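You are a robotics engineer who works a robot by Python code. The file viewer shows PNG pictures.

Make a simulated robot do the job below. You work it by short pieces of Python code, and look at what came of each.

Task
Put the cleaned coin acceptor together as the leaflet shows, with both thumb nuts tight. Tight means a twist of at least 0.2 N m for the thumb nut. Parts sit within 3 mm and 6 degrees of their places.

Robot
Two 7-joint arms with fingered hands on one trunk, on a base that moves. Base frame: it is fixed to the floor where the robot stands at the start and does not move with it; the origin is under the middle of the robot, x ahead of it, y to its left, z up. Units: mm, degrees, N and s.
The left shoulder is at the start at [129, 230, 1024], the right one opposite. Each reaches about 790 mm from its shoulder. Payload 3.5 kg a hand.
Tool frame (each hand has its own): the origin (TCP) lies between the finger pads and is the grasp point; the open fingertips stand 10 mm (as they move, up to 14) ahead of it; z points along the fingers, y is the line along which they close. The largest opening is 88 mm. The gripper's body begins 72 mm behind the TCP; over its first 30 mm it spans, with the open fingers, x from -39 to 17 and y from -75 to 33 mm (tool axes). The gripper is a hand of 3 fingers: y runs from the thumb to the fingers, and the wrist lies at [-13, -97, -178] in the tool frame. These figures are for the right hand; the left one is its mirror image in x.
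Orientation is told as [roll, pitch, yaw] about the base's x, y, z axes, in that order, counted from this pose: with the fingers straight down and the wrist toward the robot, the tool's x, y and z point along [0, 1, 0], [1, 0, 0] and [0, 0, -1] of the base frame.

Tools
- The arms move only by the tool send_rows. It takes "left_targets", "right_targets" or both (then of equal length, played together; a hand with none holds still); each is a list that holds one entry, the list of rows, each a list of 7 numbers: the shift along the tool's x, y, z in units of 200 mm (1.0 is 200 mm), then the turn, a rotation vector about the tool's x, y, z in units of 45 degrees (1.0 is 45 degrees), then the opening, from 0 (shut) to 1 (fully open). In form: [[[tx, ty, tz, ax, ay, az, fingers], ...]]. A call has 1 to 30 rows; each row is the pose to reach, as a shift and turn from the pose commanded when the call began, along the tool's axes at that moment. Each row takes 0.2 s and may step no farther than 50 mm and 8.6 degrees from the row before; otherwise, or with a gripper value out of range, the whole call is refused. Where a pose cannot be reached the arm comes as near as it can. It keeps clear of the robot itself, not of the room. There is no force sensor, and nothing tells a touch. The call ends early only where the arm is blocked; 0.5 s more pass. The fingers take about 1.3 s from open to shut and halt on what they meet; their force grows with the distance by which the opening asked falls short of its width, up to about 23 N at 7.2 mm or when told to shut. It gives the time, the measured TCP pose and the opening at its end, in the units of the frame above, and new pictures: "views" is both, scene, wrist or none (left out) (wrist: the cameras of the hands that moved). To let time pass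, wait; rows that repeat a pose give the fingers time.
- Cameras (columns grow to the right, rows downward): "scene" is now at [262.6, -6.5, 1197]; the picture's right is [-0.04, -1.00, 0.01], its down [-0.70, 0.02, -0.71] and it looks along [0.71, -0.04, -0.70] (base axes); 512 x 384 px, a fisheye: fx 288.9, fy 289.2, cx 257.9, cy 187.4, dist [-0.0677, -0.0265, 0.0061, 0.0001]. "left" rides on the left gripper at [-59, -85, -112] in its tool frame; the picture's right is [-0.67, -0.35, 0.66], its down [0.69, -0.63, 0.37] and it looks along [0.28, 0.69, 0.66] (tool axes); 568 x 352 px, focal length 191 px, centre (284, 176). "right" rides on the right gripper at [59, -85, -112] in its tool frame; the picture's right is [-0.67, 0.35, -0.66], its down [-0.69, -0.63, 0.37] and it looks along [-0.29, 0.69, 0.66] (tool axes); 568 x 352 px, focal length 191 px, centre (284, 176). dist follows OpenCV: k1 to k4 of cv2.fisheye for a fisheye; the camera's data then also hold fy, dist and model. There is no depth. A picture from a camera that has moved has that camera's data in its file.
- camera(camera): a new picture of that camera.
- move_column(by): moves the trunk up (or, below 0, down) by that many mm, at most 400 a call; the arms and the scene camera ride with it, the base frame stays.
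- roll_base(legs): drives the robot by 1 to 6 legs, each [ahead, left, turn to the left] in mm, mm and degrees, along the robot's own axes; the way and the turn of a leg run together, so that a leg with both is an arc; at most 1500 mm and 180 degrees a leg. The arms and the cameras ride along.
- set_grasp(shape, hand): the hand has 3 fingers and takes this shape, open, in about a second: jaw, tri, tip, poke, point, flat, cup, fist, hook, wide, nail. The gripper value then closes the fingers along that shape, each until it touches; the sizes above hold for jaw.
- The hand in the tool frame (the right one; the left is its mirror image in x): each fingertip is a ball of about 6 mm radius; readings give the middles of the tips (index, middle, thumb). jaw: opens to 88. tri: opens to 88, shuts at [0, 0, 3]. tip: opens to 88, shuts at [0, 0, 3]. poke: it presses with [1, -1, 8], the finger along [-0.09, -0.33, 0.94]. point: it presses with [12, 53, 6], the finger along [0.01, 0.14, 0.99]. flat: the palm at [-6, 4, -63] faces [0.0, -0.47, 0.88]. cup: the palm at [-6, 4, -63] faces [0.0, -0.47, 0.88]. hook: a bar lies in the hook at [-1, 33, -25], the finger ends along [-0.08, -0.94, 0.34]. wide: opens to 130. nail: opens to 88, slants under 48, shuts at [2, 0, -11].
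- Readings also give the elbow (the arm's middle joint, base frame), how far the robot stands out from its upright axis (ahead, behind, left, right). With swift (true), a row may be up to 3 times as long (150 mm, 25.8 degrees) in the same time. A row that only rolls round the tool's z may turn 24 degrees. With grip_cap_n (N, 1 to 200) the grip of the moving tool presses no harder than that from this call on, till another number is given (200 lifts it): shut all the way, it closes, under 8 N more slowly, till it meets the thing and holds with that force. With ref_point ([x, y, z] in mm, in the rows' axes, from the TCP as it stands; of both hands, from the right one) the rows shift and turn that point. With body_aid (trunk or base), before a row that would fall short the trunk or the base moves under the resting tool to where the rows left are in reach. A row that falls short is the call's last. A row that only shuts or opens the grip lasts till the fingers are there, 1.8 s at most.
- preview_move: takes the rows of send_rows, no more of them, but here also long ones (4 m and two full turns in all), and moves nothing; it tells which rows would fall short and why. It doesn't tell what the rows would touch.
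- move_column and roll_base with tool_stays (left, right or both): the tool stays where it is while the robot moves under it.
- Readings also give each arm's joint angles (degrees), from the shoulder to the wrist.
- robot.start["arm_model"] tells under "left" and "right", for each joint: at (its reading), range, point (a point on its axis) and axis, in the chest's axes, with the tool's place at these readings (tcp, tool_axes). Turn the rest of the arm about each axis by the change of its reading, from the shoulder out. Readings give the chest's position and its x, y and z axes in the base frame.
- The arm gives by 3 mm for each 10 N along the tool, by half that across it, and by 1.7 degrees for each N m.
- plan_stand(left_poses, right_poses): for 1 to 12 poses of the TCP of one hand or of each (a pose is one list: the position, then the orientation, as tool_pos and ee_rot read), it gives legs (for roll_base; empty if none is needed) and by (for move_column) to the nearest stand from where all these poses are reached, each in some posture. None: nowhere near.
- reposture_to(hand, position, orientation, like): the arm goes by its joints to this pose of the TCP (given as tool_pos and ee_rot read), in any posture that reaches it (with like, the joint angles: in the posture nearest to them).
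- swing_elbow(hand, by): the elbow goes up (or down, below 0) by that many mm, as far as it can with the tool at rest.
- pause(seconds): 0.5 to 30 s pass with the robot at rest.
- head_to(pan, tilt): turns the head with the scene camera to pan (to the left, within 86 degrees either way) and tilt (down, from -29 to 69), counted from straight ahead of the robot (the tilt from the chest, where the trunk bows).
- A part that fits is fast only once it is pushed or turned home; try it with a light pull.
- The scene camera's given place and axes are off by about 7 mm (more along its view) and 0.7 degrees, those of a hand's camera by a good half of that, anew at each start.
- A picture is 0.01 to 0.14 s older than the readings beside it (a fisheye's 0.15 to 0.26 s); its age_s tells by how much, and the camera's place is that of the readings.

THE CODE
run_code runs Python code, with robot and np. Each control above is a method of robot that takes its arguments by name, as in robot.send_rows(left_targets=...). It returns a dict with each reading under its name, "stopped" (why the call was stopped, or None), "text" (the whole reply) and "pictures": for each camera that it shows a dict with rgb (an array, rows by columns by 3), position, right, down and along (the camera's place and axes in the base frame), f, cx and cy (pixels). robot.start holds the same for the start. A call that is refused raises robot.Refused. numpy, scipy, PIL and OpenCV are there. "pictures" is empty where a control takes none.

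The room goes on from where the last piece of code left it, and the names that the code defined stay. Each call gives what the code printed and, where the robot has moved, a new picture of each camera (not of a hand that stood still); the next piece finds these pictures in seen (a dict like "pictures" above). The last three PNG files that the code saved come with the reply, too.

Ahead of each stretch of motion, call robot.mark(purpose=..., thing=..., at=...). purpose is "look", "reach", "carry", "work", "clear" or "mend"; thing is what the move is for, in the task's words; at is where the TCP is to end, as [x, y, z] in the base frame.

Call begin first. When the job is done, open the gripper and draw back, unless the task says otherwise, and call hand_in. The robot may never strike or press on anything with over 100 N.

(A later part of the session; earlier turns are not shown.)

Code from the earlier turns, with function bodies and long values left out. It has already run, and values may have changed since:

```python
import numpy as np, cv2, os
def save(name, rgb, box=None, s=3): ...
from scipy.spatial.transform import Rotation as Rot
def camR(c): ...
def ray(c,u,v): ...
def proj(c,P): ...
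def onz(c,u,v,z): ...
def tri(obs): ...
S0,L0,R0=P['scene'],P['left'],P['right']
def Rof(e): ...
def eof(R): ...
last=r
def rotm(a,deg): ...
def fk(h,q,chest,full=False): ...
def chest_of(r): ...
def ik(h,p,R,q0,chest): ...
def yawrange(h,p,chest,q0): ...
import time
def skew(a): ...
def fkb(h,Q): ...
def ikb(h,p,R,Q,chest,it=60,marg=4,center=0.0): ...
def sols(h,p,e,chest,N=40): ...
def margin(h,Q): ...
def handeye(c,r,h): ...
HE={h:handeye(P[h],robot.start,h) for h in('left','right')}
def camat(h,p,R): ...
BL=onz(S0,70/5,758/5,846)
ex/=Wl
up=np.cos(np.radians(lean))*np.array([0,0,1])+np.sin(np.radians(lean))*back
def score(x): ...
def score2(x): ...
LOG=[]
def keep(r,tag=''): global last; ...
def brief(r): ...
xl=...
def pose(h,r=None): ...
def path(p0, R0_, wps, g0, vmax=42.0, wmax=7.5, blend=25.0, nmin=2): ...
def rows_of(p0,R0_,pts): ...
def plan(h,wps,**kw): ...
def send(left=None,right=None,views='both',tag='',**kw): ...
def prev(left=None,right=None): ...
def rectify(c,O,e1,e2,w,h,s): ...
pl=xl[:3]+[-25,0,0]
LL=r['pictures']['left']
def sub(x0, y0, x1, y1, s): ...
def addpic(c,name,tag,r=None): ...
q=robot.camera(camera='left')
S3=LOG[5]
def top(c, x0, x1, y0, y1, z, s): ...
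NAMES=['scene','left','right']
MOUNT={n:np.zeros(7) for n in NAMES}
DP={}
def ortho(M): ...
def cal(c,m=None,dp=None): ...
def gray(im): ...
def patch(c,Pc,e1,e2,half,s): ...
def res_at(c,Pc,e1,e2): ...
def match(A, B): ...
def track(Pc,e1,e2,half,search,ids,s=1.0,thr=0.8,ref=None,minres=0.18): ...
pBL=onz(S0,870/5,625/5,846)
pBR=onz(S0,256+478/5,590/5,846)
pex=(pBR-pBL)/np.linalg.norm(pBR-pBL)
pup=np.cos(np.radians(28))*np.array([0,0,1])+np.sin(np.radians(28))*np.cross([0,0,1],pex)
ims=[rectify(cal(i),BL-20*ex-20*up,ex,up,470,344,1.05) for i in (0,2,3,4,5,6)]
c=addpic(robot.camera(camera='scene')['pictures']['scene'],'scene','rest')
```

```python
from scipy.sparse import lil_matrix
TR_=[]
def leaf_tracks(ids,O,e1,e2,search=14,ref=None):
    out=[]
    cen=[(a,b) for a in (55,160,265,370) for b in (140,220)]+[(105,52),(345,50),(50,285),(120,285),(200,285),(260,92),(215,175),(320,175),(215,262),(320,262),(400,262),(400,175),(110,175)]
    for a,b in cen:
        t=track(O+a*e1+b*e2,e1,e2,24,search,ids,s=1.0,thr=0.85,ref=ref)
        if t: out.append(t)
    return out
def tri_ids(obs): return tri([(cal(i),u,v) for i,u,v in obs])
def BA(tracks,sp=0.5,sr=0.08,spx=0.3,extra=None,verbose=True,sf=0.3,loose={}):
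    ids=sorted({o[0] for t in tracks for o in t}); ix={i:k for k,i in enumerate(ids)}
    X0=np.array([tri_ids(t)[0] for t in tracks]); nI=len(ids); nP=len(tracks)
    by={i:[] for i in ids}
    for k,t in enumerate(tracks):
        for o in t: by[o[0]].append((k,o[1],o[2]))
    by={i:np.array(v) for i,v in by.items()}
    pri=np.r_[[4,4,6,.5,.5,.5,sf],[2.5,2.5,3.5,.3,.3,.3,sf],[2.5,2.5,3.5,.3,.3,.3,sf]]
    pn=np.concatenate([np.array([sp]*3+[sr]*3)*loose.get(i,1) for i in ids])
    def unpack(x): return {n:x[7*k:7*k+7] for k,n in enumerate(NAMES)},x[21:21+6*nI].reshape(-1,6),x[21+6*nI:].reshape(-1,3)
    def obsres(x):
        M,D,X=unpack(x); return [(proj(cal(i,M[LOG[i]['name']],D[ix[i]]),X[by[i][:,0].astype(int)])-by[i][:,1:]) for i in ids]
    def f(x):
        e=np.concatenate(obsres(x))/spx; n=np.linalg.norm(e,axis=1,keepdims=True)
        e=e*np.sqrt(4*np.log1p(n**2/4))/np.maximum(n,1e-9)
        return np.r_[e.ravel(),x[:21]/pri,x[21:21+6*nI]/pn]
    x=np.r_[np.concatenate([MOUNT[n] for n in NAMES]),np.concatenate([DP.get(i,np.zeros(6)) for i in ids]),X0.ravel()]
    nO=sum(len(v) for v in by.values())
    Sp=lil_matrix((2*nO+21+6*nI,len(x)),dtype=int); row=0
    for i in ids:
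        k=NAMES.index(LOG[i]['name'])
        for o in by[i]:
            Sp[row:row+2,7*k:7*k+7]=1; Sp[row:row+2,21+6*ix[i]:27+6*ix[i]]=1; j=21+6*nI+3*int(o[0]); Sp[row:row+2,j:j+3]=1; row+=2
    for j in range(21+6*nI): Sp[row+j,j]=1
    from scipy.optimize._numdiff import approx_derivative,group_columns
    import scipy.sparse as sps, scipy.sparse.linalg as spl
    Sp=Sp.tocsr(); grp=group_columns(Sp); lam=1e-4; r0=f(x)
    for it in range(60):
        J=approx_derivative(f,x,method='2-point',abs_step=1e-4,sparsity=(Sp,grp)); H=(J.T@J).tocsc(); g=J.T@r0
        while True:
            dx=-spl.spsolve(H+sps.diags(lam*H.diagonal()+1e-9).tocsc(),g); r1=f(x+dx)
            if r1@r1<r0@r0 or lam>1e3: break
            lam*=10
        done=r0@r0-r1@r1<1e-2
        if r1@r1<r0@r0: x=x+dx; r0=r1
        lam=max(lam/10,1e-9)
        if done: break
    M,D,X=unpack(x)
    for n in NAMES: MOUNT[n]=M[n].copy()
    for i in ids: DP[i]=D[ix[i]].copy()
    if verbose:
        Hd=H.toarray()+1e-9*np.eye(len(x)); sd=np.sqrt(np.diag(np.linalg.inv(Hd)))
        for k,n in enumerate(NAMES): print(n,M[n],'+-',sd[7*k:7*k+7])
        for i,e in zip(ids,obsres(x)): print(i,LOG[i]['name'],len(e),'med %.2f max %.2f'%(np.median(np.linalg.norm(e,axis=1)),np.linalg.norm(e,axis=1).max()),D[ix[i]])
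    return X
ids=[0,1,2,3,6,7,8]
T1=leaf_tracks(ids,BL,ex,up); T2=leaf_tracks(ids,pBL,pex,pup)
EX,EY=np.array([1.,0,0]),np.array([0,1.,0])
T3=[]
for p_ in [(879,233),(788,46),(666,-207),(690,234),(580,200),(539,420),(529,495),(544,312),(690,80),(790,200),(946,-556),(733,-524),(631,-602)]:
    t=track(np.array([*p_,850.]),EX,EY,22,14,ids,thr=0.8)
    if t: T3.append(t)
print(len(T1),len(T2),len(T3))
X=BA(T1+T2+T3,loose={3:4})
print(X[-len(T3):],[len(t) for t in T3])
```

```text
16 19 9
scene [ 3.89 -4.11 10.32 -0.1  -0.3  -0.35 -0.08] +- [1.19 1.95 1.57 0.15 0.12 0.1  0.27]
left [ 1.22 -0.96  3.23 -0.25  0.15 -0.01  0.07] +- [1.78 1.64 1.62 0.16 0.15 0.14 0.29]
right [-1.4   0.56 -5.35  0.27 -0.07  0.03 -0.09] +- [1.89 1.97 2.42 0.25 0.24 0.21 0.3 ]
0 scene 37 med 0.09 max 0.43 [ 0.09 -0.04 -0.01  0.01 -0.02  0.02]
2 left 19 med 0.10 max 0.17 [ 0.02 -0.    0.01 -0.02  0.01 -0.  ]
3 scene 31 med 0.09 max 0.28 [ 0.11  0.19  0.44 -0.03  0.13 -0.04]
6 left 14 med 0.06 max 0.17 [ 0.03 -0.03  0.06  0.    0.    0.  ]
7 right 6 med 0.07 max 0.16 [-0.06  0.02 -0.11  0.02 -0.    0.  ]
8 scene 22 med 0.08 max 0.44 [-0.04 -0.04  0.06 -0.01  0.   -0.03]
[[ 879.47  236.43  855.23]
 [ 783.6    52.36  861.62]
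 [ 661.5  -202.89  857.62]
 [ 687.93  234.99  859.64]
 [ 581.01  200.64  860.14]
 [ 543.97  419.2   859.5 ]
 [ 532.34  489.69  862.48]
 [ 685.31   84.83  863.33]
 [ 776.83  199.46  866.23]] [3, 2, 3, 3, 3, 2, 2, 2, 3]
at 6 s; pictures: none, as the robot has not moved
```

```python
def topv(i,cx,cy,z,half=40,s=10,grid=True,pts=None):
    c=cal(i); im=top(c,cx-half,cx+half,cy-half,cy+half,z,s).copy()
    if grid:
        for k in range(int(np.ceil((cx-half)/10)),int((cx+half)//10)+1):
            v=int((cx+half-10*k)*s); cv2.line(im,(0,v),(8,v),(255,255,0),1); cv2.putText(im,str(10*k),(10,v+4),0,0.4,(255,255,0),1)
        for k in range(int(np.ceil((cy-half)/10)),int((cy+half)//10)+1):
            u=int((cy+half-10*k)*s); cv2.line(im,(u,0),(u,8),(255,255,0),1); cv2.putText(im,str(10*k),(u-12,20),0,0.4,(255,255,0),1)
    for p in (pts if pts is not None else []):
        cv2.drawMarker(im,(int(round((cy+half-p[1])*s)),int(round((cx+half-p[0])*s))),(255,0,0),cv2.MARKER_CROSS,9,1)
    return im
def tv2w(u,v,cx,cy,half=40,s=10): return np.array([cx+half-v/s,cy+half-u/s])
save('a.png',np.vstack([np.hstack([topv(i,581,205,861,45,8) for i in(8,0)]),np.hstack([topv(i,545,312,861,45,8) for i in(8,0)])]),None,1)
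ch=chest_of(last)
pR=np.array([581,200,915.]); pL=np.array([546,312,915.])
rwR=plan('right',[([520,-150,985],Rof([0,0,8]),1.0),([581,170,960],Rof([0,0,26]),.5),(pR,Rof([0,0,27]),.4)])
rwL=plan('left',[([640,400,1060],Rof([10,-3,-75]),.7),([552,316,970],Rof([0,0,-98]),.45),(pL,Rof([0,0,-100]),.4)])
print(len(rwL),len(rwR)); prev(rwL,rwR)
for h,p,y in(('left',[546,312,863],-100),('left',[546,312,863],80),('right',[581,200,863],27)):
    Q,PP=sols(h,p,[0,0,y],ch); k=np.argsort(-margin(h,Q))[:2]; print(h,y,margin(h,Q)[k],Q[k],PP[k,3])
```

```text
13 13
13 rows: right hand would fall short: row 10, 11, 12, 13 (row 10: joint 2 at its end (1 is at the shoulder); short by 31.0 mm and 2.0 degrees; another posture of the arm reaches the last pose; with body_aid the robot looks for a place from which the rows are in reach)
left fingertips at the last pose, as now bent (base frame): [[534.0, 265.0, 913.0], [548.0, 262.0, 912.0], [556.0, 362.0, 914.0]]
right fingertips at the last pose, as now bent (base frame): [[622.0, 227.0, 915.0], [629.0, 215.0, 914.0], [536.0, 178.0, 916.0]]
left -100 [23.12 23.1 ] [[ 64.69  65.43 -27.25 120.88 137.78 -97.96  -4.99]
 [ 65.15  66.07 -28.04 120.9  137.78 -97.02  -5.63]] [[426.57 627.8  936.4 ]
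 [426.19 629.05 939.68]]
left 80 [16.51 16.3 ] [[ 131.81   51.02 -101.16  123.9   147.49 -127.28 -141.98]
 [ 131.46   51.08 -100.76  123.9   147.7  -127.81 -141.57]] [[ 499.1   482.64 1153.69]
 [ 499.59  483.26 1152.31]]
right 27 [22.25 21.97] [[  88.07   32.19  -51.18  121.75   91.68 -123.95  109.1 ]
 [  94.93   37.09  -58.61  122.03   90.56 -113.56  108.91]] [[ 533.3  -120.63  935.48]
 [ 538.59 -132.54  975.56]]
at 6 s; pictures: scene, a.png
```

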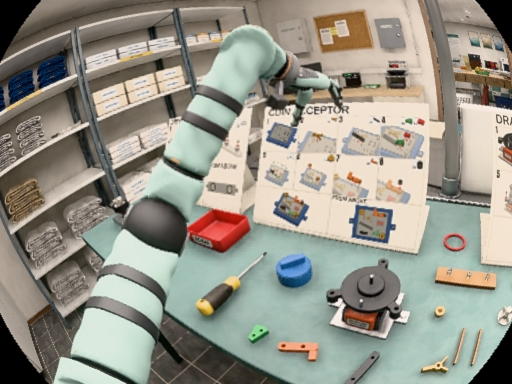

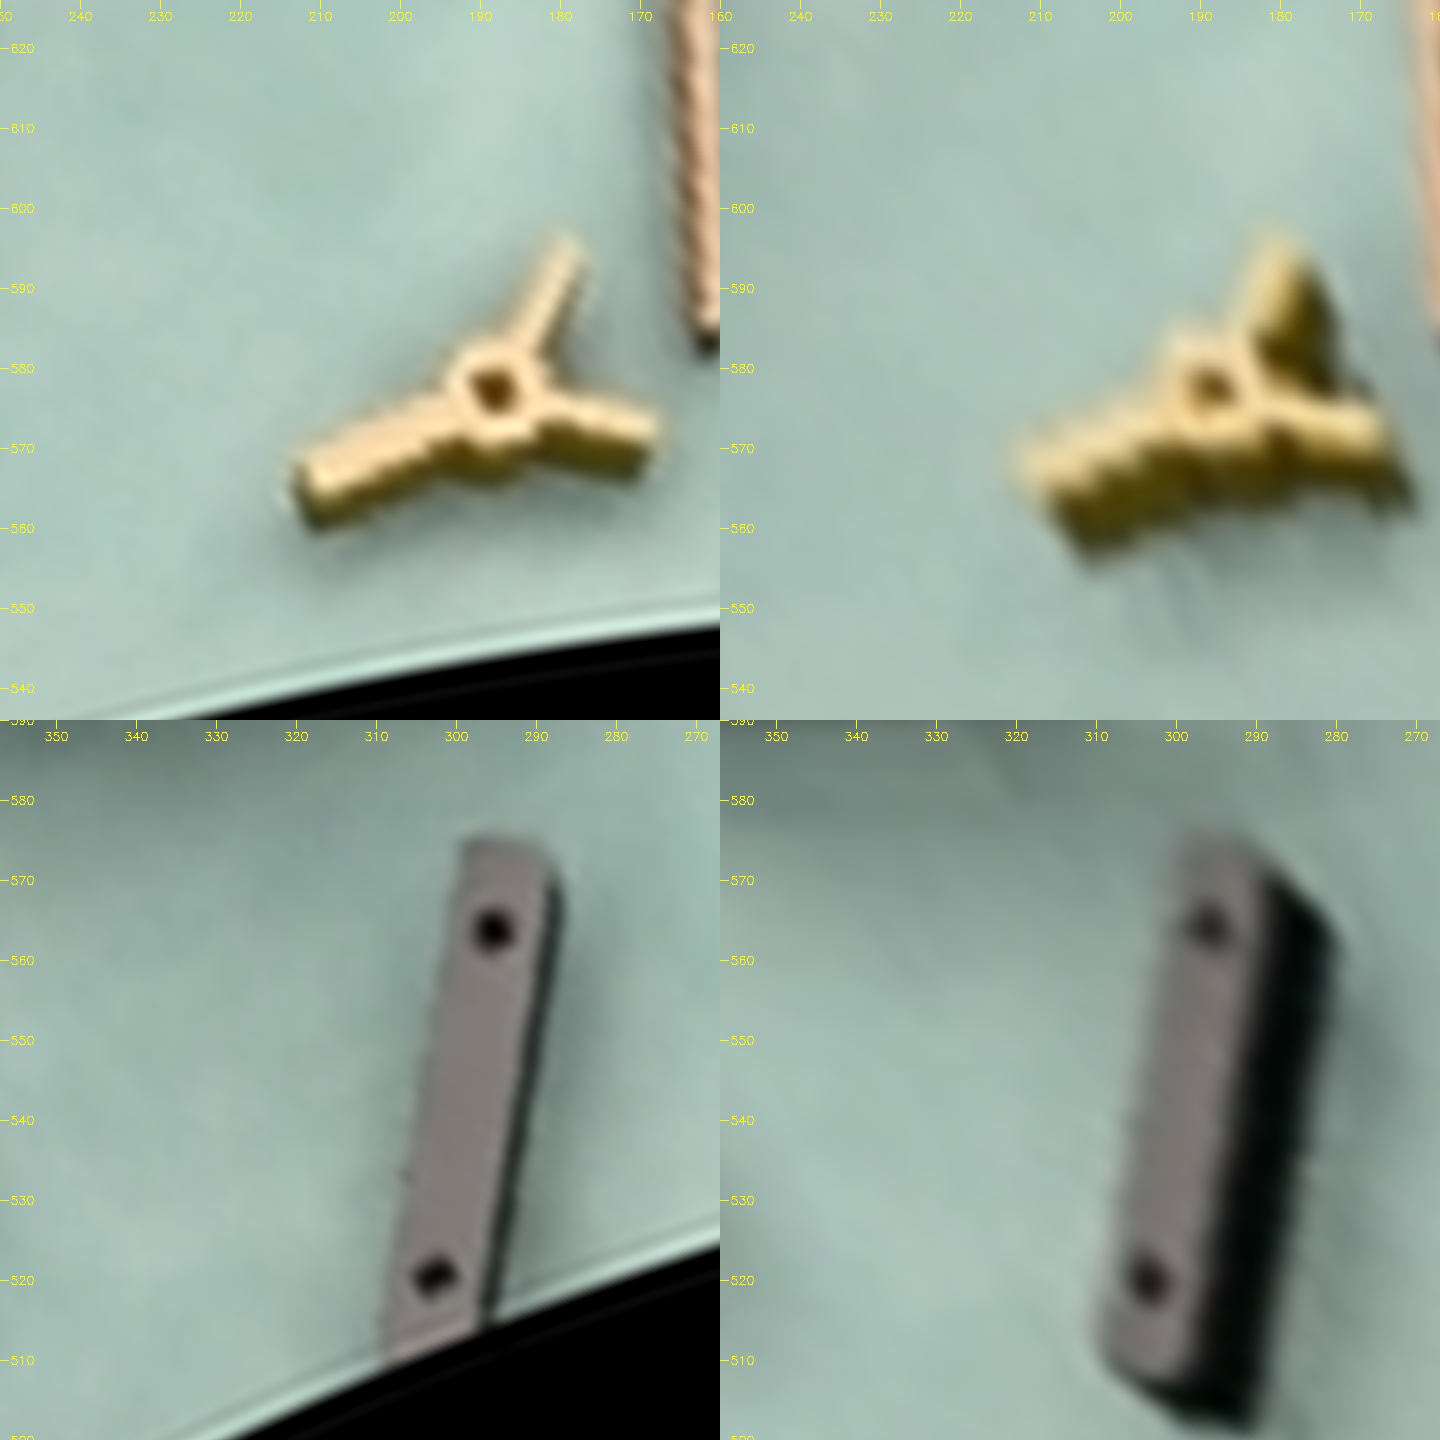

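```python
def predict(h,rows,r=None,center=0.0,q0=None):
    r=r or last; chest=chest_of(r); Q=np.array([r[h+'_joint angles'] if q0 is None else q0],float)
    a,b,_,_=fkb(h,Q); p0=chest[1]@a[0]+chest[0]; R_=chest[1]@b[0]; out=[]
    for w in rows:
        p=p0+R_@np.array(w[:3])*200; R=R_@Rot.from_rotvec(np.array(w[3:6])*45,degrees=True).as_matrix()
        Q,e,PP=ikb(h,p,R,Q,chest,it=12,marg=2,center=center); out.append((Q[0],e[0],PP[0,3]))
    return out
def showpred(h,rows,**k):
    o=predict(h,rows,**k); print(h,'pred q',o[-1][0].round(),'err',np.round(max(x[1] for x in o),1),'elbow end',o[-1][2].round(),'min elbow z',round(min(x[2][2] for x in o)))
r4=LOG[4]['r']; p0,R_=pose('left',r4); rw=rows_of(p0,R_,path(p0,R_,[(pl,Rof(xl[3:]),1.0)],1.0))
showpred('left',rw,r=r4); showpred('left',rw,r=r4,center=0.1); print('actual',last['left_joint angles'],last['left_elbow'])
showpred('left',rwL); showpred('right',rwR)
Q,PP=sols('right',[578,198,925],[0,0,27],ch,80)
for k in np.argsort(PP[:,3,2])[::5]: print(Q[k].round(),PP[k,3].round())
```

```text
left pred q [100.  61. -22.  67.  87. -99.   2.] err 0.0 elbow end [ 486.  571. 1056.] min elbow z 1056
left pred q [105.  68. -38.  67.  94. -89.   2.] err 0.0 elbow end [ 468.  587. 1081.] min elbow z 1081
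actual [100.7, 62.7, -24.7, 67.5, 88.5, -97.3, 2.4] [480.6, 573.1, 1060.6]
left pred q [  70.   64.  -22.  119.  147. -107.    4.] err 0.0 elbow end [442. 618. 951.] min elbow z 951
right pred q [-60. 145. 102. 124.  90. -70.  93.] err 110.8 elbow end [ 429. -251. 1114.] min elbow z 1039
[  93.   30.  -43.  120.  106. -137.  116.] [ 541. -104.  962.]
[ 107.   42.  -59.  121.  101. -111.  109.] [ 539. -136. 1045.]
[ 111.   44.  -63.  121.  101. -105.  108.] [ 535. -140. 1065.]
[118.  46. -71. 121. 100. -96. 107.] [ 527. -143. 1098.]
[138.  49. -94. 121.  97. -72. 103.] [ 490. -133. 1185.]
at 6 s; pictures: none, as the robot has not moved
```

```python
qa=np.array(last['right_joint angles']); qb=np.array([107,42,-59,121,101,-111,109.])
for s in np.linspace(0,1,11):
    p,R,pts=fk('right',qa+(qb-qa)*s,ch,True); print(round(s,1),p.round(),eof(R).round(),'elb',pts[3].round(),'wr',pts[5].round())
```

```text
0.0 [ 480. -248.  985.] [-0. -0.  0.] elb [ 153. -372. 1030.] wr [ 383. -262. 1163.]
0.1 [ 494. -250.  961.] [ 8. -0. -4.] elb [ 165. -374.  986.] wr [ 393. -281. 1134.]
0.2 [ 516. -235.  935.] [16.  1. -6.] elb [ 192. -373.  943.] wr [ 415. -287. 1103.]
0.3 [ 544. -201.  915.] [24.  2. -5.] elb [ 232. -365.  907.] wr [ 447. -276. 1076.]
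0.4 [ 573. -151.  903.] [29.  4. -1.] elb [ 283. -350.  882.] wr [ 485. -247. 1058.]
0.5 [597. -88. 901.] [32.  5.  4.] elb [ 340. -328.  871.] wr [ 521. -198. 1053.]
0.6 [611. -18. 907.] [32.  5. 10.] elb [ 398. -299.  877.] wr [ 548. -135. 1060.]
0.7 [612.  52. 916.] [28.  5. 16.] elb [ 452. -263.  900.] wr [ 559.  -62. 1075.]
0.8 [602. 115. 924.] [21.  4. 21.] elb [ 495. -223.  938.] wr [ 552.   13. 1091.]
0.9 [589. 164. 927.] [12.  3. 25.] elb [ 525. -181.  987.] wr [ 529.   83. 1103.]
1.0 [581. 195. 926.] [-1. -1. 27.] elb [ 538. -138. 1045.] wr [ 497.  141. 1103.]
at 6 s; pictures: none, as the robot has not moved
```

```python
for pe in ([570,180,1000],[560,170,990]):
    Q,e,PP=ikb('right',pe,Rof([0,0,27]),np.array([[111,44,-63,121,101,-105,108.]]),ch); qb=Q[0]; print(qb.round(),e)
    for s in np.linspace(0,1,11)[2:]:
        p,R,pts=fk('right',qa+(qb-qa)*s,ch,True); tips=p+np.array([[0,55,9],[0,-55,9]])@R.T
        print(round(s,1),p.round(),eof(R).round(),'elb',pts[3].round(),'tipz',tips[:,2].min().round())
```

```text
[ 119.   49.  -59.  119.  114. -108.  106.] [0.]
0.2 [ 519. -221.  951.] [18. -1. -3.] elb [ 202. -374.  947.] tipz 942.0
0.3 [ 547. -185.  941.] [25. -0. -1.] elb [ 246. -367.  916.] tipz 933.0
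0.4 [ 574. -134.  940.] [31.  1.  4.] elb [ 300. -353.  899.] tipz 932.0
0.5 [594. -72. 948.] [34.  1. 10.] elb [ 358. -331.  897.] tipz 939.0
0.6 [602.  -7. 962.] [33.  2. 16.] elb [ 415. -303.  913.] tipz 953.0
0.7 [600.  57. 977.] [29.  2. 22.] elb [ 464. -269.  946.] tipz 966.0
0.8 [589. 113. 988.] [22.  3. 26.] elb [ 500. -232.  993.] tipz 977.0
0.9 [576. 154. 995.] [12.  2. 28.] elb [ 519. -193. 1051.] tipz 984.0
1.0 [ 570.  180. 1000.] [-0. -0. 27.] elb [ 518. -154. 1115.] tipz 991.0
[ 118.   51.  -59.  123.  114. -108.  108.] [0.]
0.2 [ 518. -217.  950.] [17. -1. -2.] elb [ 202. -375.  949.] tipz 941.0
0.3 [ 544. -180.  941.] [25. -0. -0.] elb [ 246. -368.  919.] tipz 932.0
0.4 [ 569. -129.  940.] [30.  1.  4.] elb [ 298. -354.  902.] tipz 931.0
0.5 [586. -69. 947.] [32.  1. 10.] elb [ 355. -334.  900.] tipz 938.0
0.6 [593.  -6. 959.] [32.  2. 16.] elb [ 411. -307.  916.] tipz 950.0
0.7 [589.  55. 972.] [28.  2. 22.] elb [ 459. -275.  947.] tipz 962.0
0.8 [578. 108. 982.] [21.  3. 26.] elb [ 495. -239.  993.] tipz 971.0
0.9 [566. 147. 987.] [11.  2. 28.] elb [ 515. -202. 1049.] tipz 976.0
1.0 [560. 170. 990.] [-0. -0. 27.] elb [ 516. -165. 1111.] tipz 981.0
at 6 s; pictures: none, as the robot has not moved
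```

```python
def snap(*names,tag=''):
    out=[]
    for n in names:
        c=addpic(robot.camera(camera=n)['pictures'][n],n,tag); out.append(c['id'])
    print('snap',dict(zip(names,out))); return out
robot.mark(purpose="reach",thing="brass cradle",at=[577,198,862])
r=keep(robot.set_grasp(shape='tip',hand='right')); print(r['right_fingertips'],r['right_finger_gap'])
r=keep(robot.reposture_to(hand='right',position=[570,180,1000],orientation=[0,0,27],like=[119,49,-59,119,114,-108,106])); brief(r)
time.sleep(0.4)
snap('right','scene')
pR=np.array([577.5,198.3,905.]); pL=np.array([542,299,905.])
rwR=plan('right',[(pR,Rof([0,0,26]),.4)],vmax=15)
rwL=plan('left',[([640,400,1060],Rof([10,-3,-75]),.7),([548,303,965],Rof([0,0,-98]),.45),(pL,Rof([0,0,-99.5]),.4)])
prev(rwL,rwR); showpred('left',rwL); showpred('right',rwR)
```

```text
[[-0.9, 47.8, 1.5], [-7.9, -3.5, -36.0], [0.1, -50.6, 0.7]] 86.0
t 11.7 stopped None base [113.3, 162.0, 0.4] chest [185.4, 164.1, 1003.4]
  left [836.0, 519.4, 1119.1] [32.6, -9.9, -35.8] gap 87.6 q [101.5, 62.4, -23.6, 67.5, 88.4, -98.8, 2.8] elb [483.5, 573.6, 1056.8]
  right [572.0, 179.3, 999.0] [0.1, 0.3, 27.1] gap 86.0 q [122.9, 50.1, -60.8, 118.6, 115.8, -105.8, 105.2] elb [511.3, -157.1, 1122.7]
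  pics {}
snap {'right': 9, 'scene': 10}
13 rows: every row is in reach
left fingertips at the last pose, as now bent (base frame): [[528.0, 251.0, 905.0], [541.0, 248.0, 904.0], [549.0, 348.0, 905.0]]
right fingertips at the last pose, as now bent (base frame): [[619.0, 220.0, 904.0], [576.0, 191.0, 946.0], [531.0, 177.0, 905.0]]
left pred q [  70.   62.  -22.  122.  144. -107.    8.] err 0.0 elbow end [450. 612. 936.] min elbow z 936
right pred q [ 113.   44.  -67.  123.   99. -103.  112.] err 0.0 elbow end [ 536. -136. 1066.] min elbow z 1066
at 12 s; pictures: scene, right
```

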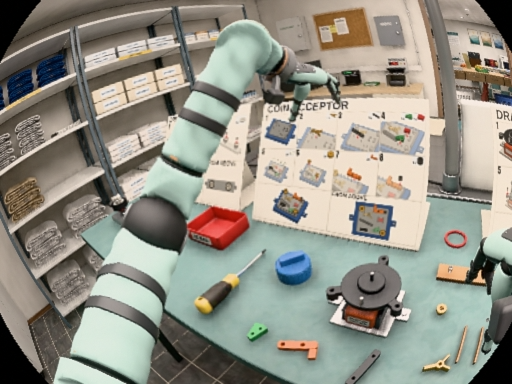

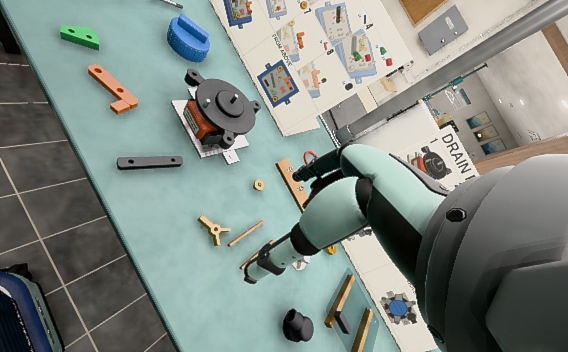

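```python
def alltracks(ids,tabpts):
    T=leaf_tracks(ids,LF[0],LF[1],LF[2],8)+leaf_tracks(ids,PF[0],PF[1],PF[2],8); T3=[]
    for p_,hf in tabpts:
        t=track(np.array(p_,float),EX,EY,hf,5,ids,s=1.5,thr=0.85)
        if t: T3.append(t)
    return T,T3
def fitplane(X,O,e1):
    m=X.mean(0); n=np.linalg.svd(X-m)[2][2]; n*=np.sign(n[2])
    e1=e1-n*(e1@n); e1/=np.linalg.norm(e1); e2=np.cross(n,e1); return O-n*((O-m)@n),e1,e2
LF=fitplane(X[:len(T1)],BL,ex); PF=fitplane(X[len(T1):len(T1)+len(T2)],pBL,pex); print(LF,PF)
TAB=[((879,236,855),24),((783.6,52.4,862),14),((661.5,-203,857),10),((688,235,860),12),((577.5,198.3,861),8),((563.8,295.5,861),7),((520.3,302.8,861),7),((527,474,861),9),((519,426,861),8),((533,398,861),8)]
ids=[0,1,2,6,7,8,9,10]
TA,TB=alltracks(ids,TAB); X=BA(TA+TB)
print(X[-len(TB):],[[o[0] for o in t] for t in TB])
save('a.png',np.vstack([np.hstack([topv(9,578,200,861,45,8),topv(9,542,299,861,45,8)]),np.hstack([topv(9,530,410,861,45,8),topv(9,525,475,861,45,8)])]),None,1)
for mid in ([([640,400,1060],Rof([10,-3,-75]),.7),([548,303,965],Rof([0,0,-98]),.45)],
            [([700,380,1100],Rof([0,0,-40]),.7),([560,305,1000],Rof([0,0,-60]),.45)],
            [([720,440,1100],Rof([10,0,-90]),.7),([560,305,1000],Rof([0,0,-99]),.45)]):
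    rw=plan('left',mid+[(pL,Rof([0,0,-99.5]),.4),(pL-[0,0,43],Rof([0,0,-99.5]),.4)]); showpred('left',rw)
```

```text
(array([787.13, 742.36, 855.04]), array([ 0.05, -1.  ,  0.  ]), array([0.5 , 0.03, 0.86])) (array([818.09, 159.78, 853.55]), array([ 0.07, -1.  , -0.  ]), array([0.5 , 0.03, 0.87]))
scene [ 3.38 -5.41 10.88 -0.11 -0.17 -0.39 -0.05] +- [0.99 1.65 1.44 0.14 0.11 0.09 0.28]
left [ 1.14 -0.64  5.15 -0.09  0.13 -0.09  0.07] +- [1.61 1.44 1.53 0.15 0.15 0.12 0.29]
right [-2.43 -3.01 -9.14  0.04 -0.01  0.24 -0.11] +- [1.59 1.33 1.72 0.15 0.19 0.1  0.3 ]
0 scene 36 med 0.07 max 0.27 [ 0.   -0.18  0.12  0.05 -0.02  0.  ]
2 left 17 med 0.05 max 0.20 [ 0.04  0.05  0.   -0.01  0.01  0.  ]
6 left 14 med 0.05 max 0.09 [ 0.01 -0.08  0.1  -0.   -0.   -0.01]
7 right 8 med 0.05 max 0.15 [-0.01  0.16  0.08 -0.04 -0.01  0.01]
8 scene 28 med 0.09 max 0.48 [ 0.29  0.14  0.69 -0.06  0.04 -0.02]
9 right 11 med 0.07 max 0.25 [-0.09 -0.28 -0.27  0.04  0.01  0.01]
10 scene 28 med 0.08 max 0.47 [-0.24 -0.05 -0.74  0.01 -0.02  0.  ]
[[ 982.88  234.79  780.92]
 [ 662.11 -202.04  859.29]
 [ 686.15  234.54  863.89]
 [ 577.64  198.19  862.73]
 [ 631.04  316.04  733.77]
 [ 528.56  475.8   859.12]
 [ 521.34  428.48  857.23]
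 [ 535.54  400.16  856.91]] [[10, 8], [2, 7, 0], [10, 8, 9], [10, 9, 8, 0], [10, 8], [10, 8, 0], [10, 8, 0], [10, 8, 0]]
left pred q [  63.   59.  -21.  123.  137. -106.    4.] err 0.0 elbow end [437. 612. 904.] min elbow z 904
left pred q [  61.   54.  -17.  123.  138. -113.    9.] err 0.0 elbow end [440. 599. 883.] min elbow z 883
left pred q [  64.   60.  -22.  123.  137. -104.    4.] err 3.0 elbow end [437. 614. 908.] min elbow z 908
at 12 s; pictures: a.png
```

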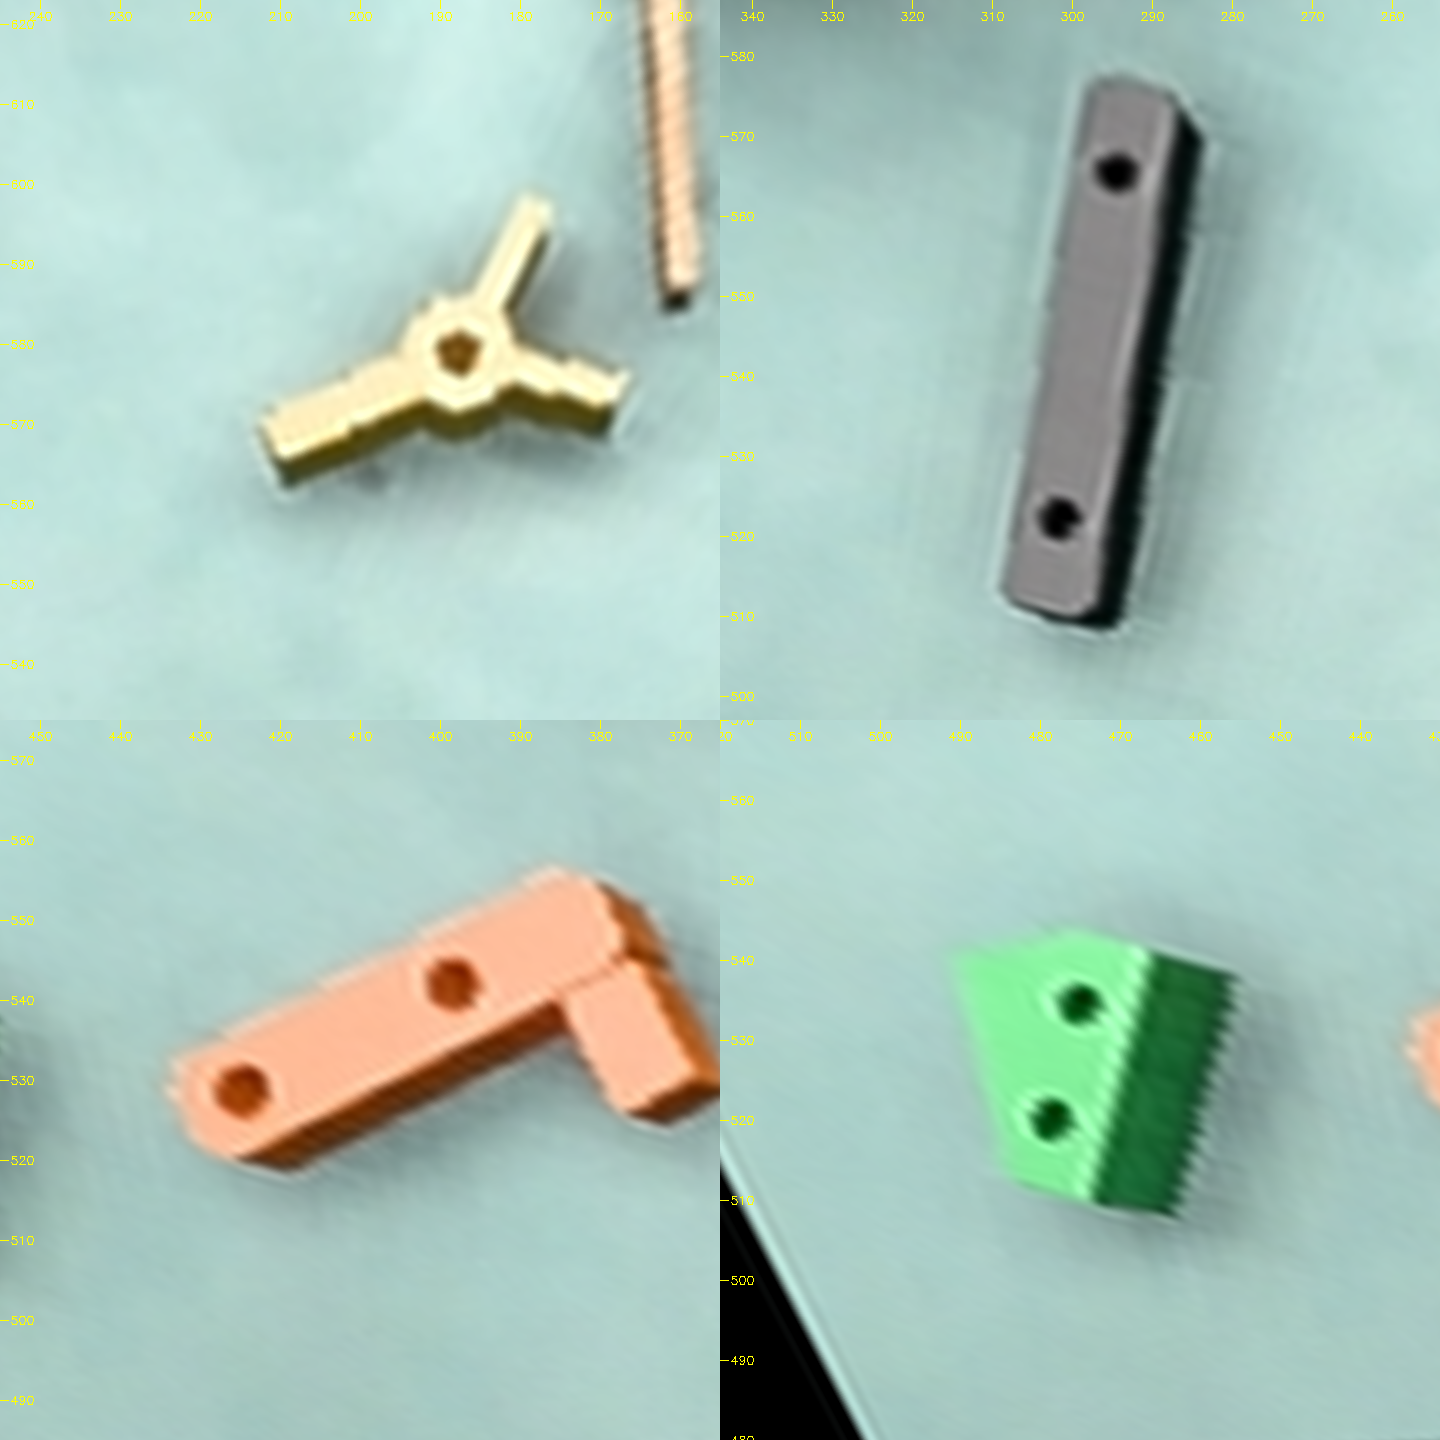

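```python
robot.mark(purpose="reach",thing="dark rail (left hand) and brass cradle (right hand)",at=[542,299,862])
r=keep(robot.swing_elbow(hand='left',by=60)); brief(r)
pR=np.array([577.8,198.2,903.]); pL=np.array([543,298.5,903.])
rwR=plan('right',[(pR,Rof([0,0,24.5]),.4)],vmax=12)
rwL=plan('left',[([640,400,1060],Rof([10,-3,-75]),.7),([548,303,965],Rof([0,0,-98]),.45),(pL,Rof([0,0,-99.5]),.35)])
t=prev(rwL,rwR); showpred('left',rwL)
if t.startswith('every row'):
    r=send(rwL,rwR,views='none'); time.sleep(0.4); snap('left','right','scene')
    print(r['left_fingertips'],r['right_fingertips'])
```

```text
t 13.0 stopped None base [113.4, 162.0, 0.4] chest [185.1, 163.0, 1009.1]
  left [836.7, 519.3, 1118.6] [32.5, -9.8, -35.8] gap 87.6 q [116.7, 74.5, -61.9, 68.6, 102.5, -77.2, 0.8] elb [439.7, 596.6, 1118.4]
  right [572.5, 179.2, 998.5] [0.0, 0.4, 27.0] gap 86.0 q [121.4, 49.7, -60.5, 118.8, 114.9, -106.0, 105.3] elb [511.3, -157.1, 1122.7]
  pics {}
13 rows: every row is in reach
left fingertips at the last pose, as now bent (base frame): [[528.0, 251.0, 902.0], [542.0, 247.0, 901.0], [550.0, 348.0, 903.0]]
right fingertips at the last pose, as now bent (base frame): [[620.0, 219.0, 903.0], [576.0, 192.0, 945.0], [530.0, 179.0, 903.0]]
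left pred q [ 95.  81. -59. 123. 146. -76. -18.] err 0.0 elbow end [ 421.  639. 1056.] min elbow z 1056
t 16.6 stopped None base [113.3, 162.0, 0.4] chest [186.3, 164.6, 1002.6]
  left [541.6, 297.7, 902.9] [0.2, -0.2, -99.7] gap 30.5 q [97.3, 81.7, -60.7, 123.0, 146.7, -75.1, -18.3] elb [417.6, 633.8, 1056.4]
  right [577.7, 199.9, 903.1] [0.1, -0.2, 24.6] gap 33.2 q [113.9, 43.9, -68.3, 122.9, 98.5, -103.1, 113.8] elb [532.7, -139.4, 1070.2]
  pics {}
snap {'left': 11, 'right': 12, 'scene': 13}
[[-4.7, 21.0, 4.2], [9.2, 21.0, 2.9], [0.1, -21.7, 1.7]] [[-0.5, 23.0, 3.6], [-6.2, -2.7, -40.2], [-0.5, -23.8, 2.1]]
at 17 s; pictures: scene, right, left
```

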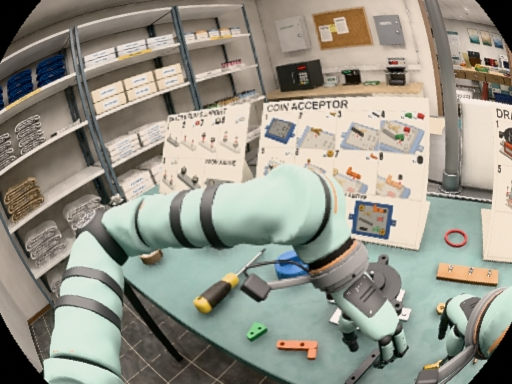

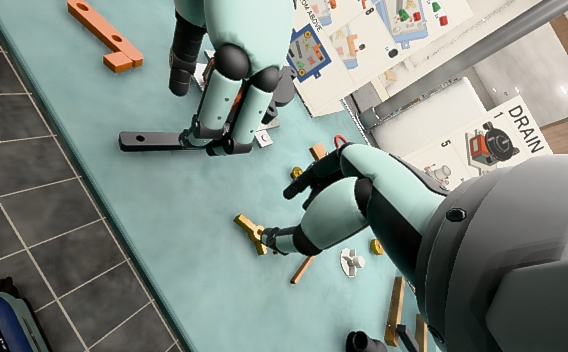

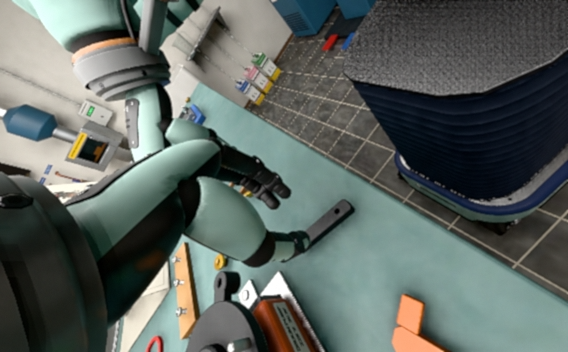

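```python
import inspect
PRI=dict(v=np.r_[[4,4,12,.5,.5,.5,.7],[2.5,2.5,7,.3,.3,.3,.7],[2.5,2.5,7,.3,.3,.3,.7]])
from scipy.optimize._numdiff import approx_derivative,group_columns
import scipy.sparse as sps, scipy.sparse.linalg as spl
def BA(tracks,sp=0.5,sr=0.06,spx=0.2,verbose=True,loose={},show=None):
    ids=sorted({o[0] for t in tracks for o in t}); ix={i:k for k,i in enumerate(ids)}
    X0=np.array([tri_ids(t)[0] for t in tracks]); nI=len(ids)
    by={i:[] for i in ids}
    for k,t in enumerate(tracks):
        for o in t: by[o[0]].append((k,o[1],o[2]))
    by={i:np.array(v) for i,v in by.items()}
    pri=PRI['v']
    pn=np.concatenate([np.array([sp]*3+[sr]*3)*loose.get(i,1) for i in ids])
    def unpack(x): return {n:x[7*k:7*k+7] for k,n in enumerate(NAMES)},x[21:21+6*nI].reshape(-1,6),x[21+6*nI:].reshape(-1,3)
    def obsres(x):
        M,D,X=unpack(x); return [(proj(cal(i,M[LOG[i]['name']],D[ix[i]]),X[by[i][:,0].astype(int)])-by[i][:,1:]) for i in ids]
    def f(x):
        e=np.concatenate(obsres(x))/spx; n=np.linalg.norm(e,axis=1,keepdims=True)
        e=e*np.sqrt(4*np.log1p(n**2/4))/np.maximum(n,1e-9)
        return np.r_[e.ravel(),x[:21]/pri,x[21:21+6*nI]/pn]
    x=np.r_[np.concatenate([MOUNT[n] for n in NAMES]),np.concatenate([DP.get(i,np.zeros(6)) for i in ids]),X0.ravel()]
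    nO=sum(len(v) for v in by.values())
    Sp=lil_matrix((2*nO+21+6*nI,len(x)),dtype=int); row=0
    for i in ids:
        k=NAMES.index(LOG[i]['name'])
        for o in by[i]:
            Sp[row:row+2,7*k:7*k+7]=1; Sp[row:row+2,21+6*ix[i]:27+6*ix[i]]=1; j=21+6*nI+3*int(o[0]); Sp[row:row+2,j:j+3]=1; row+=2
    for j in range(21+6*nI): Sp[row+j,j]=1
    Sp=Sp.tocsr(); grp=group_columns(Sp); lam=1e-5; r0=f(x)
    for it in range(40):
        J=approx_derivative(f,x,method='2-point',abs_step=1e-4,sparsity=(Sp,grp)); H=(J.T@J).tocsc(); g=J.T@r0
        while True:
            dx=-spl.spsolve(H+sps.diags(lam*H.diagonal()+1e-9).tocsc(),g); r1=f(x+dx)
            if r1@r1<r0@r0 or lam>1e3: break
            lam*=10
        done=r0@r0-r1@r1<1e-2
        if r1@r1<r0@r0: x=x+dx; r0=r1
        lam=max(lam/10,1e-10)
        if done: break
    M,D,X=unpack(x)
    for n in NAMES: MOUNT[n]=M[n].copy()
    for i in ids: DP[i]=D[ix[i]].copy()
    if verbose:
        sd=np.sqrt(np.diag(spl.splu((H+1e-9*sps.eye(len(x))).tocsc()).solve(np.eye(len(x),21))[:21]))
        for k,n in enumerate(NAMES): print(n,M[n],'+-',sd[7*k:7*k+7])
        for i,e in zip(ids,obsres(x)):
            if show is None or i>=show: print(i,LOG[i]['name'],len(e),'med %.2f max %.2f'%(np.median(np.linalg.norm(e,axis=1)),np.linalg.norm(e,axis=1).max()),D[ix[i]])
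    return X
def blob(i,p,rad=2.7,dark=True,out=1.6,chan=None):
    c=cal(i); p=np.array(p,float); s=8.
    for it in range(6):
        A=patch(c,p,EX,EY,rad+out+0.5,s)
        if A is None: return None
        g=A.mean(2) if chan is None else A@np.array(chan,float)
        if not dark: g=-g
        n=g.shape[0]//2; a,b=np.meshgrid(np.arange(-n,n+1)/s,np.arange(-n,n+1)/s); rr=np.hypot(a,b)
        bg=np.median(g[(rr>rad+out-0.6)&(rr<rad+out+0.4)]); lo=np.percentile(g[rr<rad],15)
        w=np.clip(((bg-g)/(bg-lo+1e-6)-0.25)/0.4,0,1)*(rr<rad+out-0.4)
        p[0]+=(w*a).sum()/w.sum(); p[1]+=(w*b).sum()/w.sum()
    return (i,*proj(c,p)[0]),p,np.sqrt(w.sum()/np.pi)/s
def blobs(ids,p,**k):
    o=[blob(i,p,**k) for i in ids]; o=[x for x in o if x]
    print(' ',[(x[0][0],x[1][:2].round(1).tolist(),round(float(x[2]),1)) for x in o]); return [x[0] for x in o]
H1=blobs([0,8,9,10,11,12],(521.5,302,861)); H2=blobs([0,8,9,10],(564.5,295,861)); H3=blobs([0,8,9,10],(578,198,861))
H4=blobs([8,9,10,12,13],(528,425,861),rad=3.2); H5=blobs([8,9,10,12,13],(542,398,861),rad=3.2)
H6=blobs([8,9,10,13],(534,475,861)); H7=blobs([8,9,10,13],(520,478,861))
TH=[H1,H2,H3,H4,H5,H6,H7]
ids=[0,1,2,6,7,8,9,10,11,12,13]
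TA,TB=alltracks(ids,[((783.6,52.4,862),14),((661.5,-203,857),10),((686,235,863),11),((550,383,861),7),((533,372,859),7),((566,218,861),5),((511,304,861),7)])
TB=[t for t in TB if len(t)>2]
X=BA(TA+TB+TH); print(X[len(TA):]); print([[o[0] for o in t] for t in TB])
save('a.png',np.vstack([np.hstack([topv(12,578,200,861,45,8),topv(12,542,299,861,45,8)]),np.hstack([topv(11,542,299,861,45,8),topv(11,545,380,861,45,8)])]),None,1)
```

```text
[(0, [521.8, 302.8], 2.8), (9, [522.2, 301.6], 2.5), (10, [522.2, 302.8], 2.6), (11, [522.4, 302.4], 2.4), (12, [521.7, 304.8], 2.7)]
  [(0, [565.9, 295.1], 2.8), (8, [565.2, 295.2], 2.5), (9, [565.4, 294.4], 2.5), (10, [565.7, 295.3], 2.6)]
  [(0, [582.5, 199.0], 2.7), (8, [580.5, 197.7], 3.0), (9, [581.4, 196.7], 2.7), (10, [581.1, 197.6], 2.8)]
  [(8, [527.9, 427.2], 3.1), (9, [528.7, 424.7], 3.3), (10, [528.5, 427.4], 3.1), (13, [527.8, 427.9], 3.2)]
  [(8, [541.2, 400.5], 3.1), (9, [542.0, 398.4], 3.3), (10, [541.8, 400.8], 3.2), (12, [541.4, 402.0], 3.4), (13, [541.1, 401.2], 3.1)]
  [(8, [534.4, 477.3], 2.6), (9, [534.5, 475.1], 2.5), (10, [534.8, 477.6], 2.6), (13, [534.2, 478.2], 2.6)]
  [(8, [520.0, 480.9], 2.5), (9, [520.1, 478.5], 2.5), (10, [520.2, 481.3], 2.6), (13, [519.7, 481.9], 2.6)]
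scene [ 3.85 -6.12 11.74 -0.17 -0.18 -0.36 -0.57] +- [0.65 1.37 1.08 0.09 0.07 0.07 0.38]
left [ 0.9  -1.58  5.09 -0.16  0.17 -0.06 -0.01] +- [1.31 1.   1.41 0.11 0.12 0.08 0.55]
right [-0.85 -2.98 -9.69 -0.08 -0.24  0.31 -0.05] +- [1.24 0.8  1.3  0.09 0.11 0.07 0.55]
0 scene 39 med 0.06 max 0.31 [-0.15 -0.11  0.15  0.02 -0.02  0.  ]
2 left 19 med 0.04 max 0.26 [0.05 0.08 0.07 0.   0.01 0.02]
6 left 14 med 0.04 max 0.14 [-0.11 -0.09 -0.03 -0.01 -0.01 -0.02]
7 right 8 med 0.04 max 0.10 [ 0.    0.16  0.09 -0.02 -0.01  0.  ]
8 scene 29 med 0.06 max 0.84 [ 0.38 -0.03  0.6  -0.05  0.02 -0.  ]
9 right 22 med 0.09 max 1.07 [-0.16 -1.29 -0.99  0.06 -0.    0.05]
10 scene 31 med 0.08 max 0.32 [-0.38 -0.07 -1.24  0.03 -0.04 -0.01]
11 left 1 med 0.02 max 0.02 [ 0.1  -0.05 -0.02  0.    0.   -0.  ]
12 right 11 med 0.05 max 1.08 [ 0.12  1.01  0.84 -0.04 -0.   -0.04]
13 scene 24 med 0.07 max 0.83 [ 0.21  0.11  0.51 -0.01  0.04  0.  ]
[[ 660.92 -202.77  858.47]
 [ 680.65  234.52  869.67]
 [ 552.73  384.08  857.41]
 [ 534.05  372.17  857.18]
 [ 562.51  216.42  867.25]
 [ 512.25  304.14  857.58]
 [ 521.66  302.52  862.04]
 [ 565.16  294.97  861.96]
 [ 579.99  197.29  863.47]
 [ 528.78  427.84  860.18]
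 [ 541.98  400.85  860.6 ]
 [ 534.32  476.92  862.  ]
 [ 519.89  480.7   861.85]]
[[2, 7, 0], [13, 10, 8, 9], [13, 12, 9, 10, 8, 0], [12, 9, 13, 10, 8, 0], [12, 9, 13, 10, 8, 2], [12, 9, 0]]
at 17 s; pictures: a.png
```

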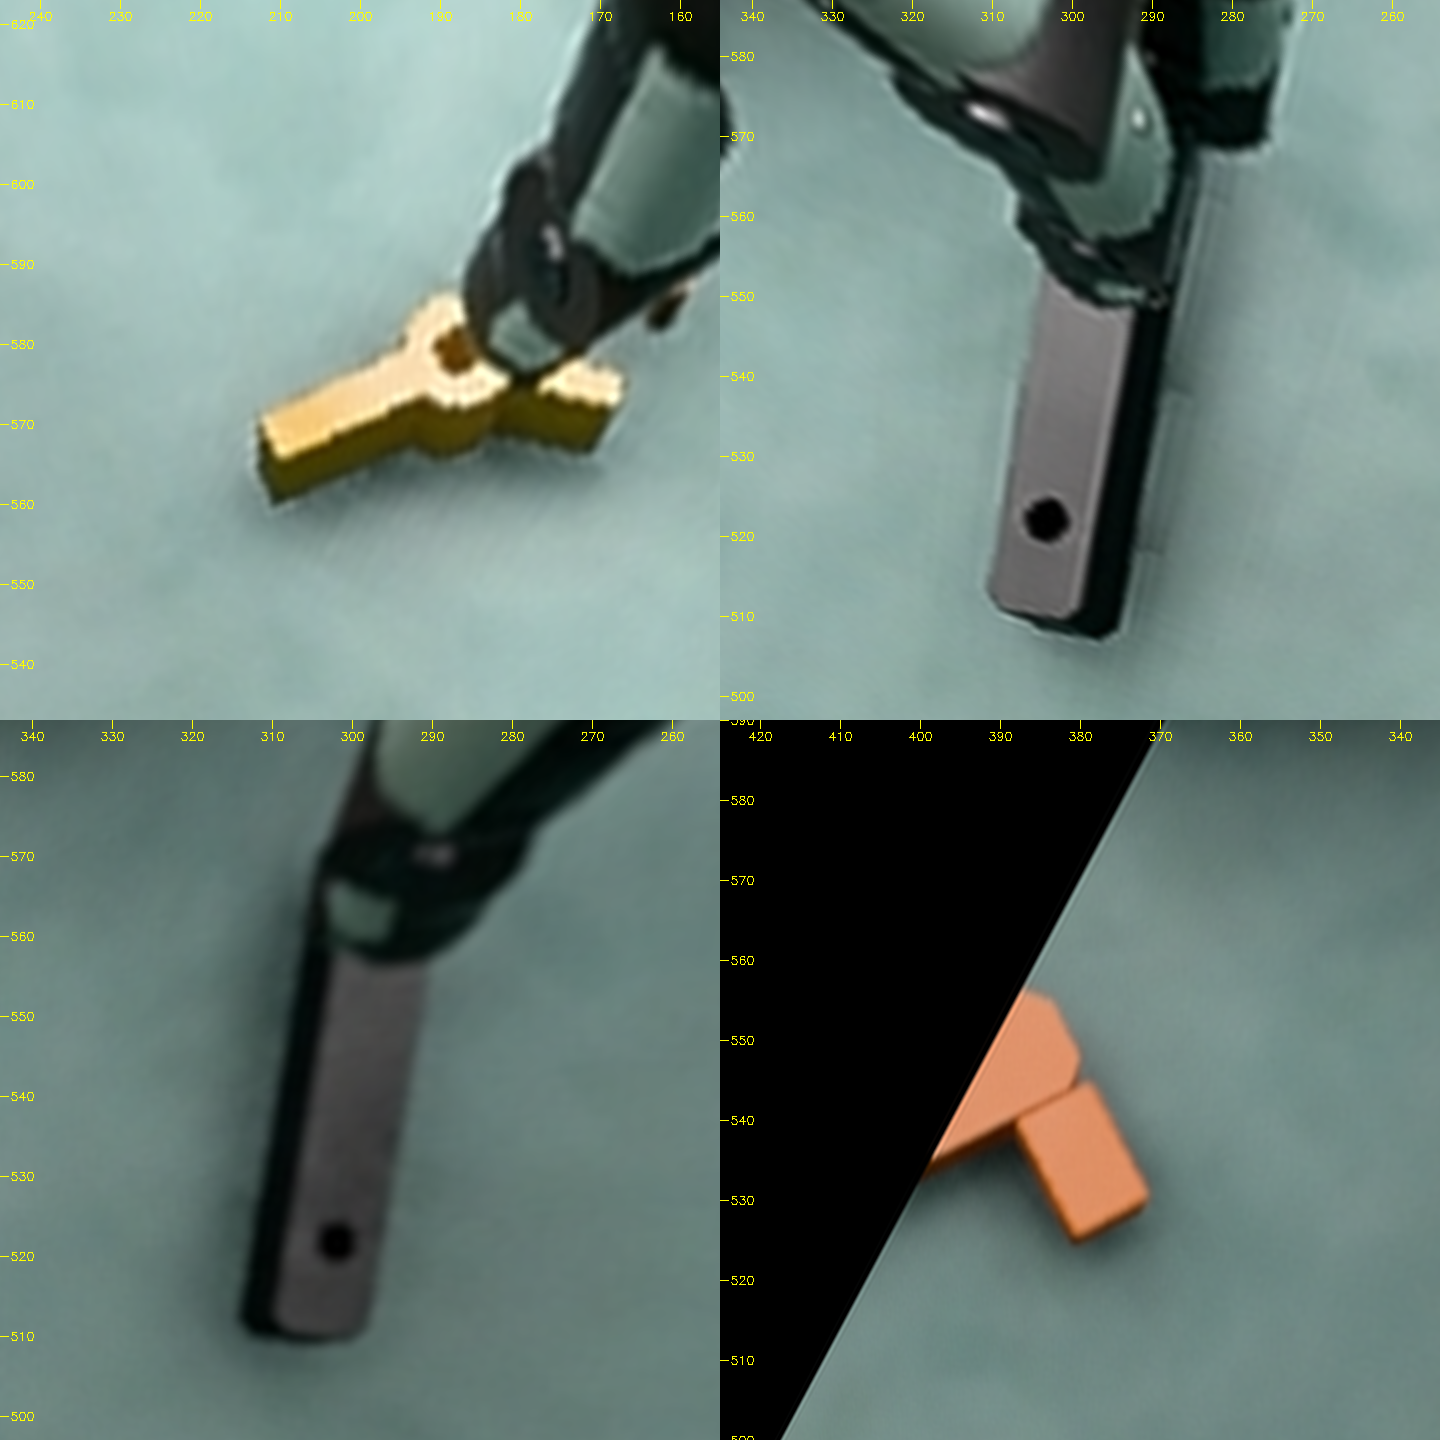

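```python
for i in (1,7,9,12,2,6,11):
    c=LOG[i]; h=c['name']; t,C=handeye(c,c['r'],h); C0=HE[h][1]
    p,R=fk(h,c['r'][h+'_joint angles'],chest_of(c['r']))
    print(i,h,'HE',t,'rot',Rot.from_matrix(ortho(C0).T@ortho(C)).as_rotvec(degrees=True),'dp tool axes',C@DP.get(i,np.zeros(6))[:3],'fk-read',R.T@(p-c['r'][h+'_tool_pos']))
for h in('left','right'):
    c=seen[h]; print(c['position'],handeye(c,last,h)[0],c['age_s'])
print(LOG[11]['position'],LOG[12]['position'])
```

```text
1 right HE [  57.65  -84.09 -111.35] rot [0. 0. 0.] dp tool axes [0. 0. 0.] fk-read [ 1.46 -2.87 -1.28]
7 right HE [  58.79  -84.79 -113.6 ] rot [-0.09 -0.16 -0.04] dp tool axes [-0.14 -0.04  0.12] fk-read [ 1.19 -2.24 -3.83]
9 right HE [  56.66  -85.03 -110.66] rot [-0.01 -0.1  -0.04] dp tool axes [ 1.27  0.07 -1.02] fk-read [ 4.73 -3.26 -2.31]
12 right HE [  58.4   -86.13 -113.5 ] rot [ 0.1  -0.04  0.12] dp tool axes [-1.02 -0.01  0.85] fk-read [ 3.03 -2.73 -2.59]
2 left HE [ -59.95  -83.8  -112.3 ] rot [0. 0. 0.] dp tool axes [ 0.04 -0.01  0.11] fk-read [ 1.28 -4.19 -2.68]
6 left HE [ -58.61  -83.46 -110.15] rot [0.07 0.   0.07] dp tool axes [ 0.01  0.07 -0.12] fk-read [ 2.73 -2.87 -1.9 ]
11 left HE [ -57.34  -85.1  -112.8 ] rot [ 0.21 -0.03  0.04] dp tool axes [-0.11 -0.02  0.04] fk-read [-3.27 -2.23 -2.45]
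[ 499.1  391.7 1015.2] [ -57.34  -85.1  -112.8 ] 0.038
[ 474.8  216.8 1016.4] [  58.4   -86.13 -113.5 ] 0.032
[ 499.1  391.7 1015.2] [ 474.8  216.8 1016.4]
at 17 s; pictures: none, as the robot has not moved
```

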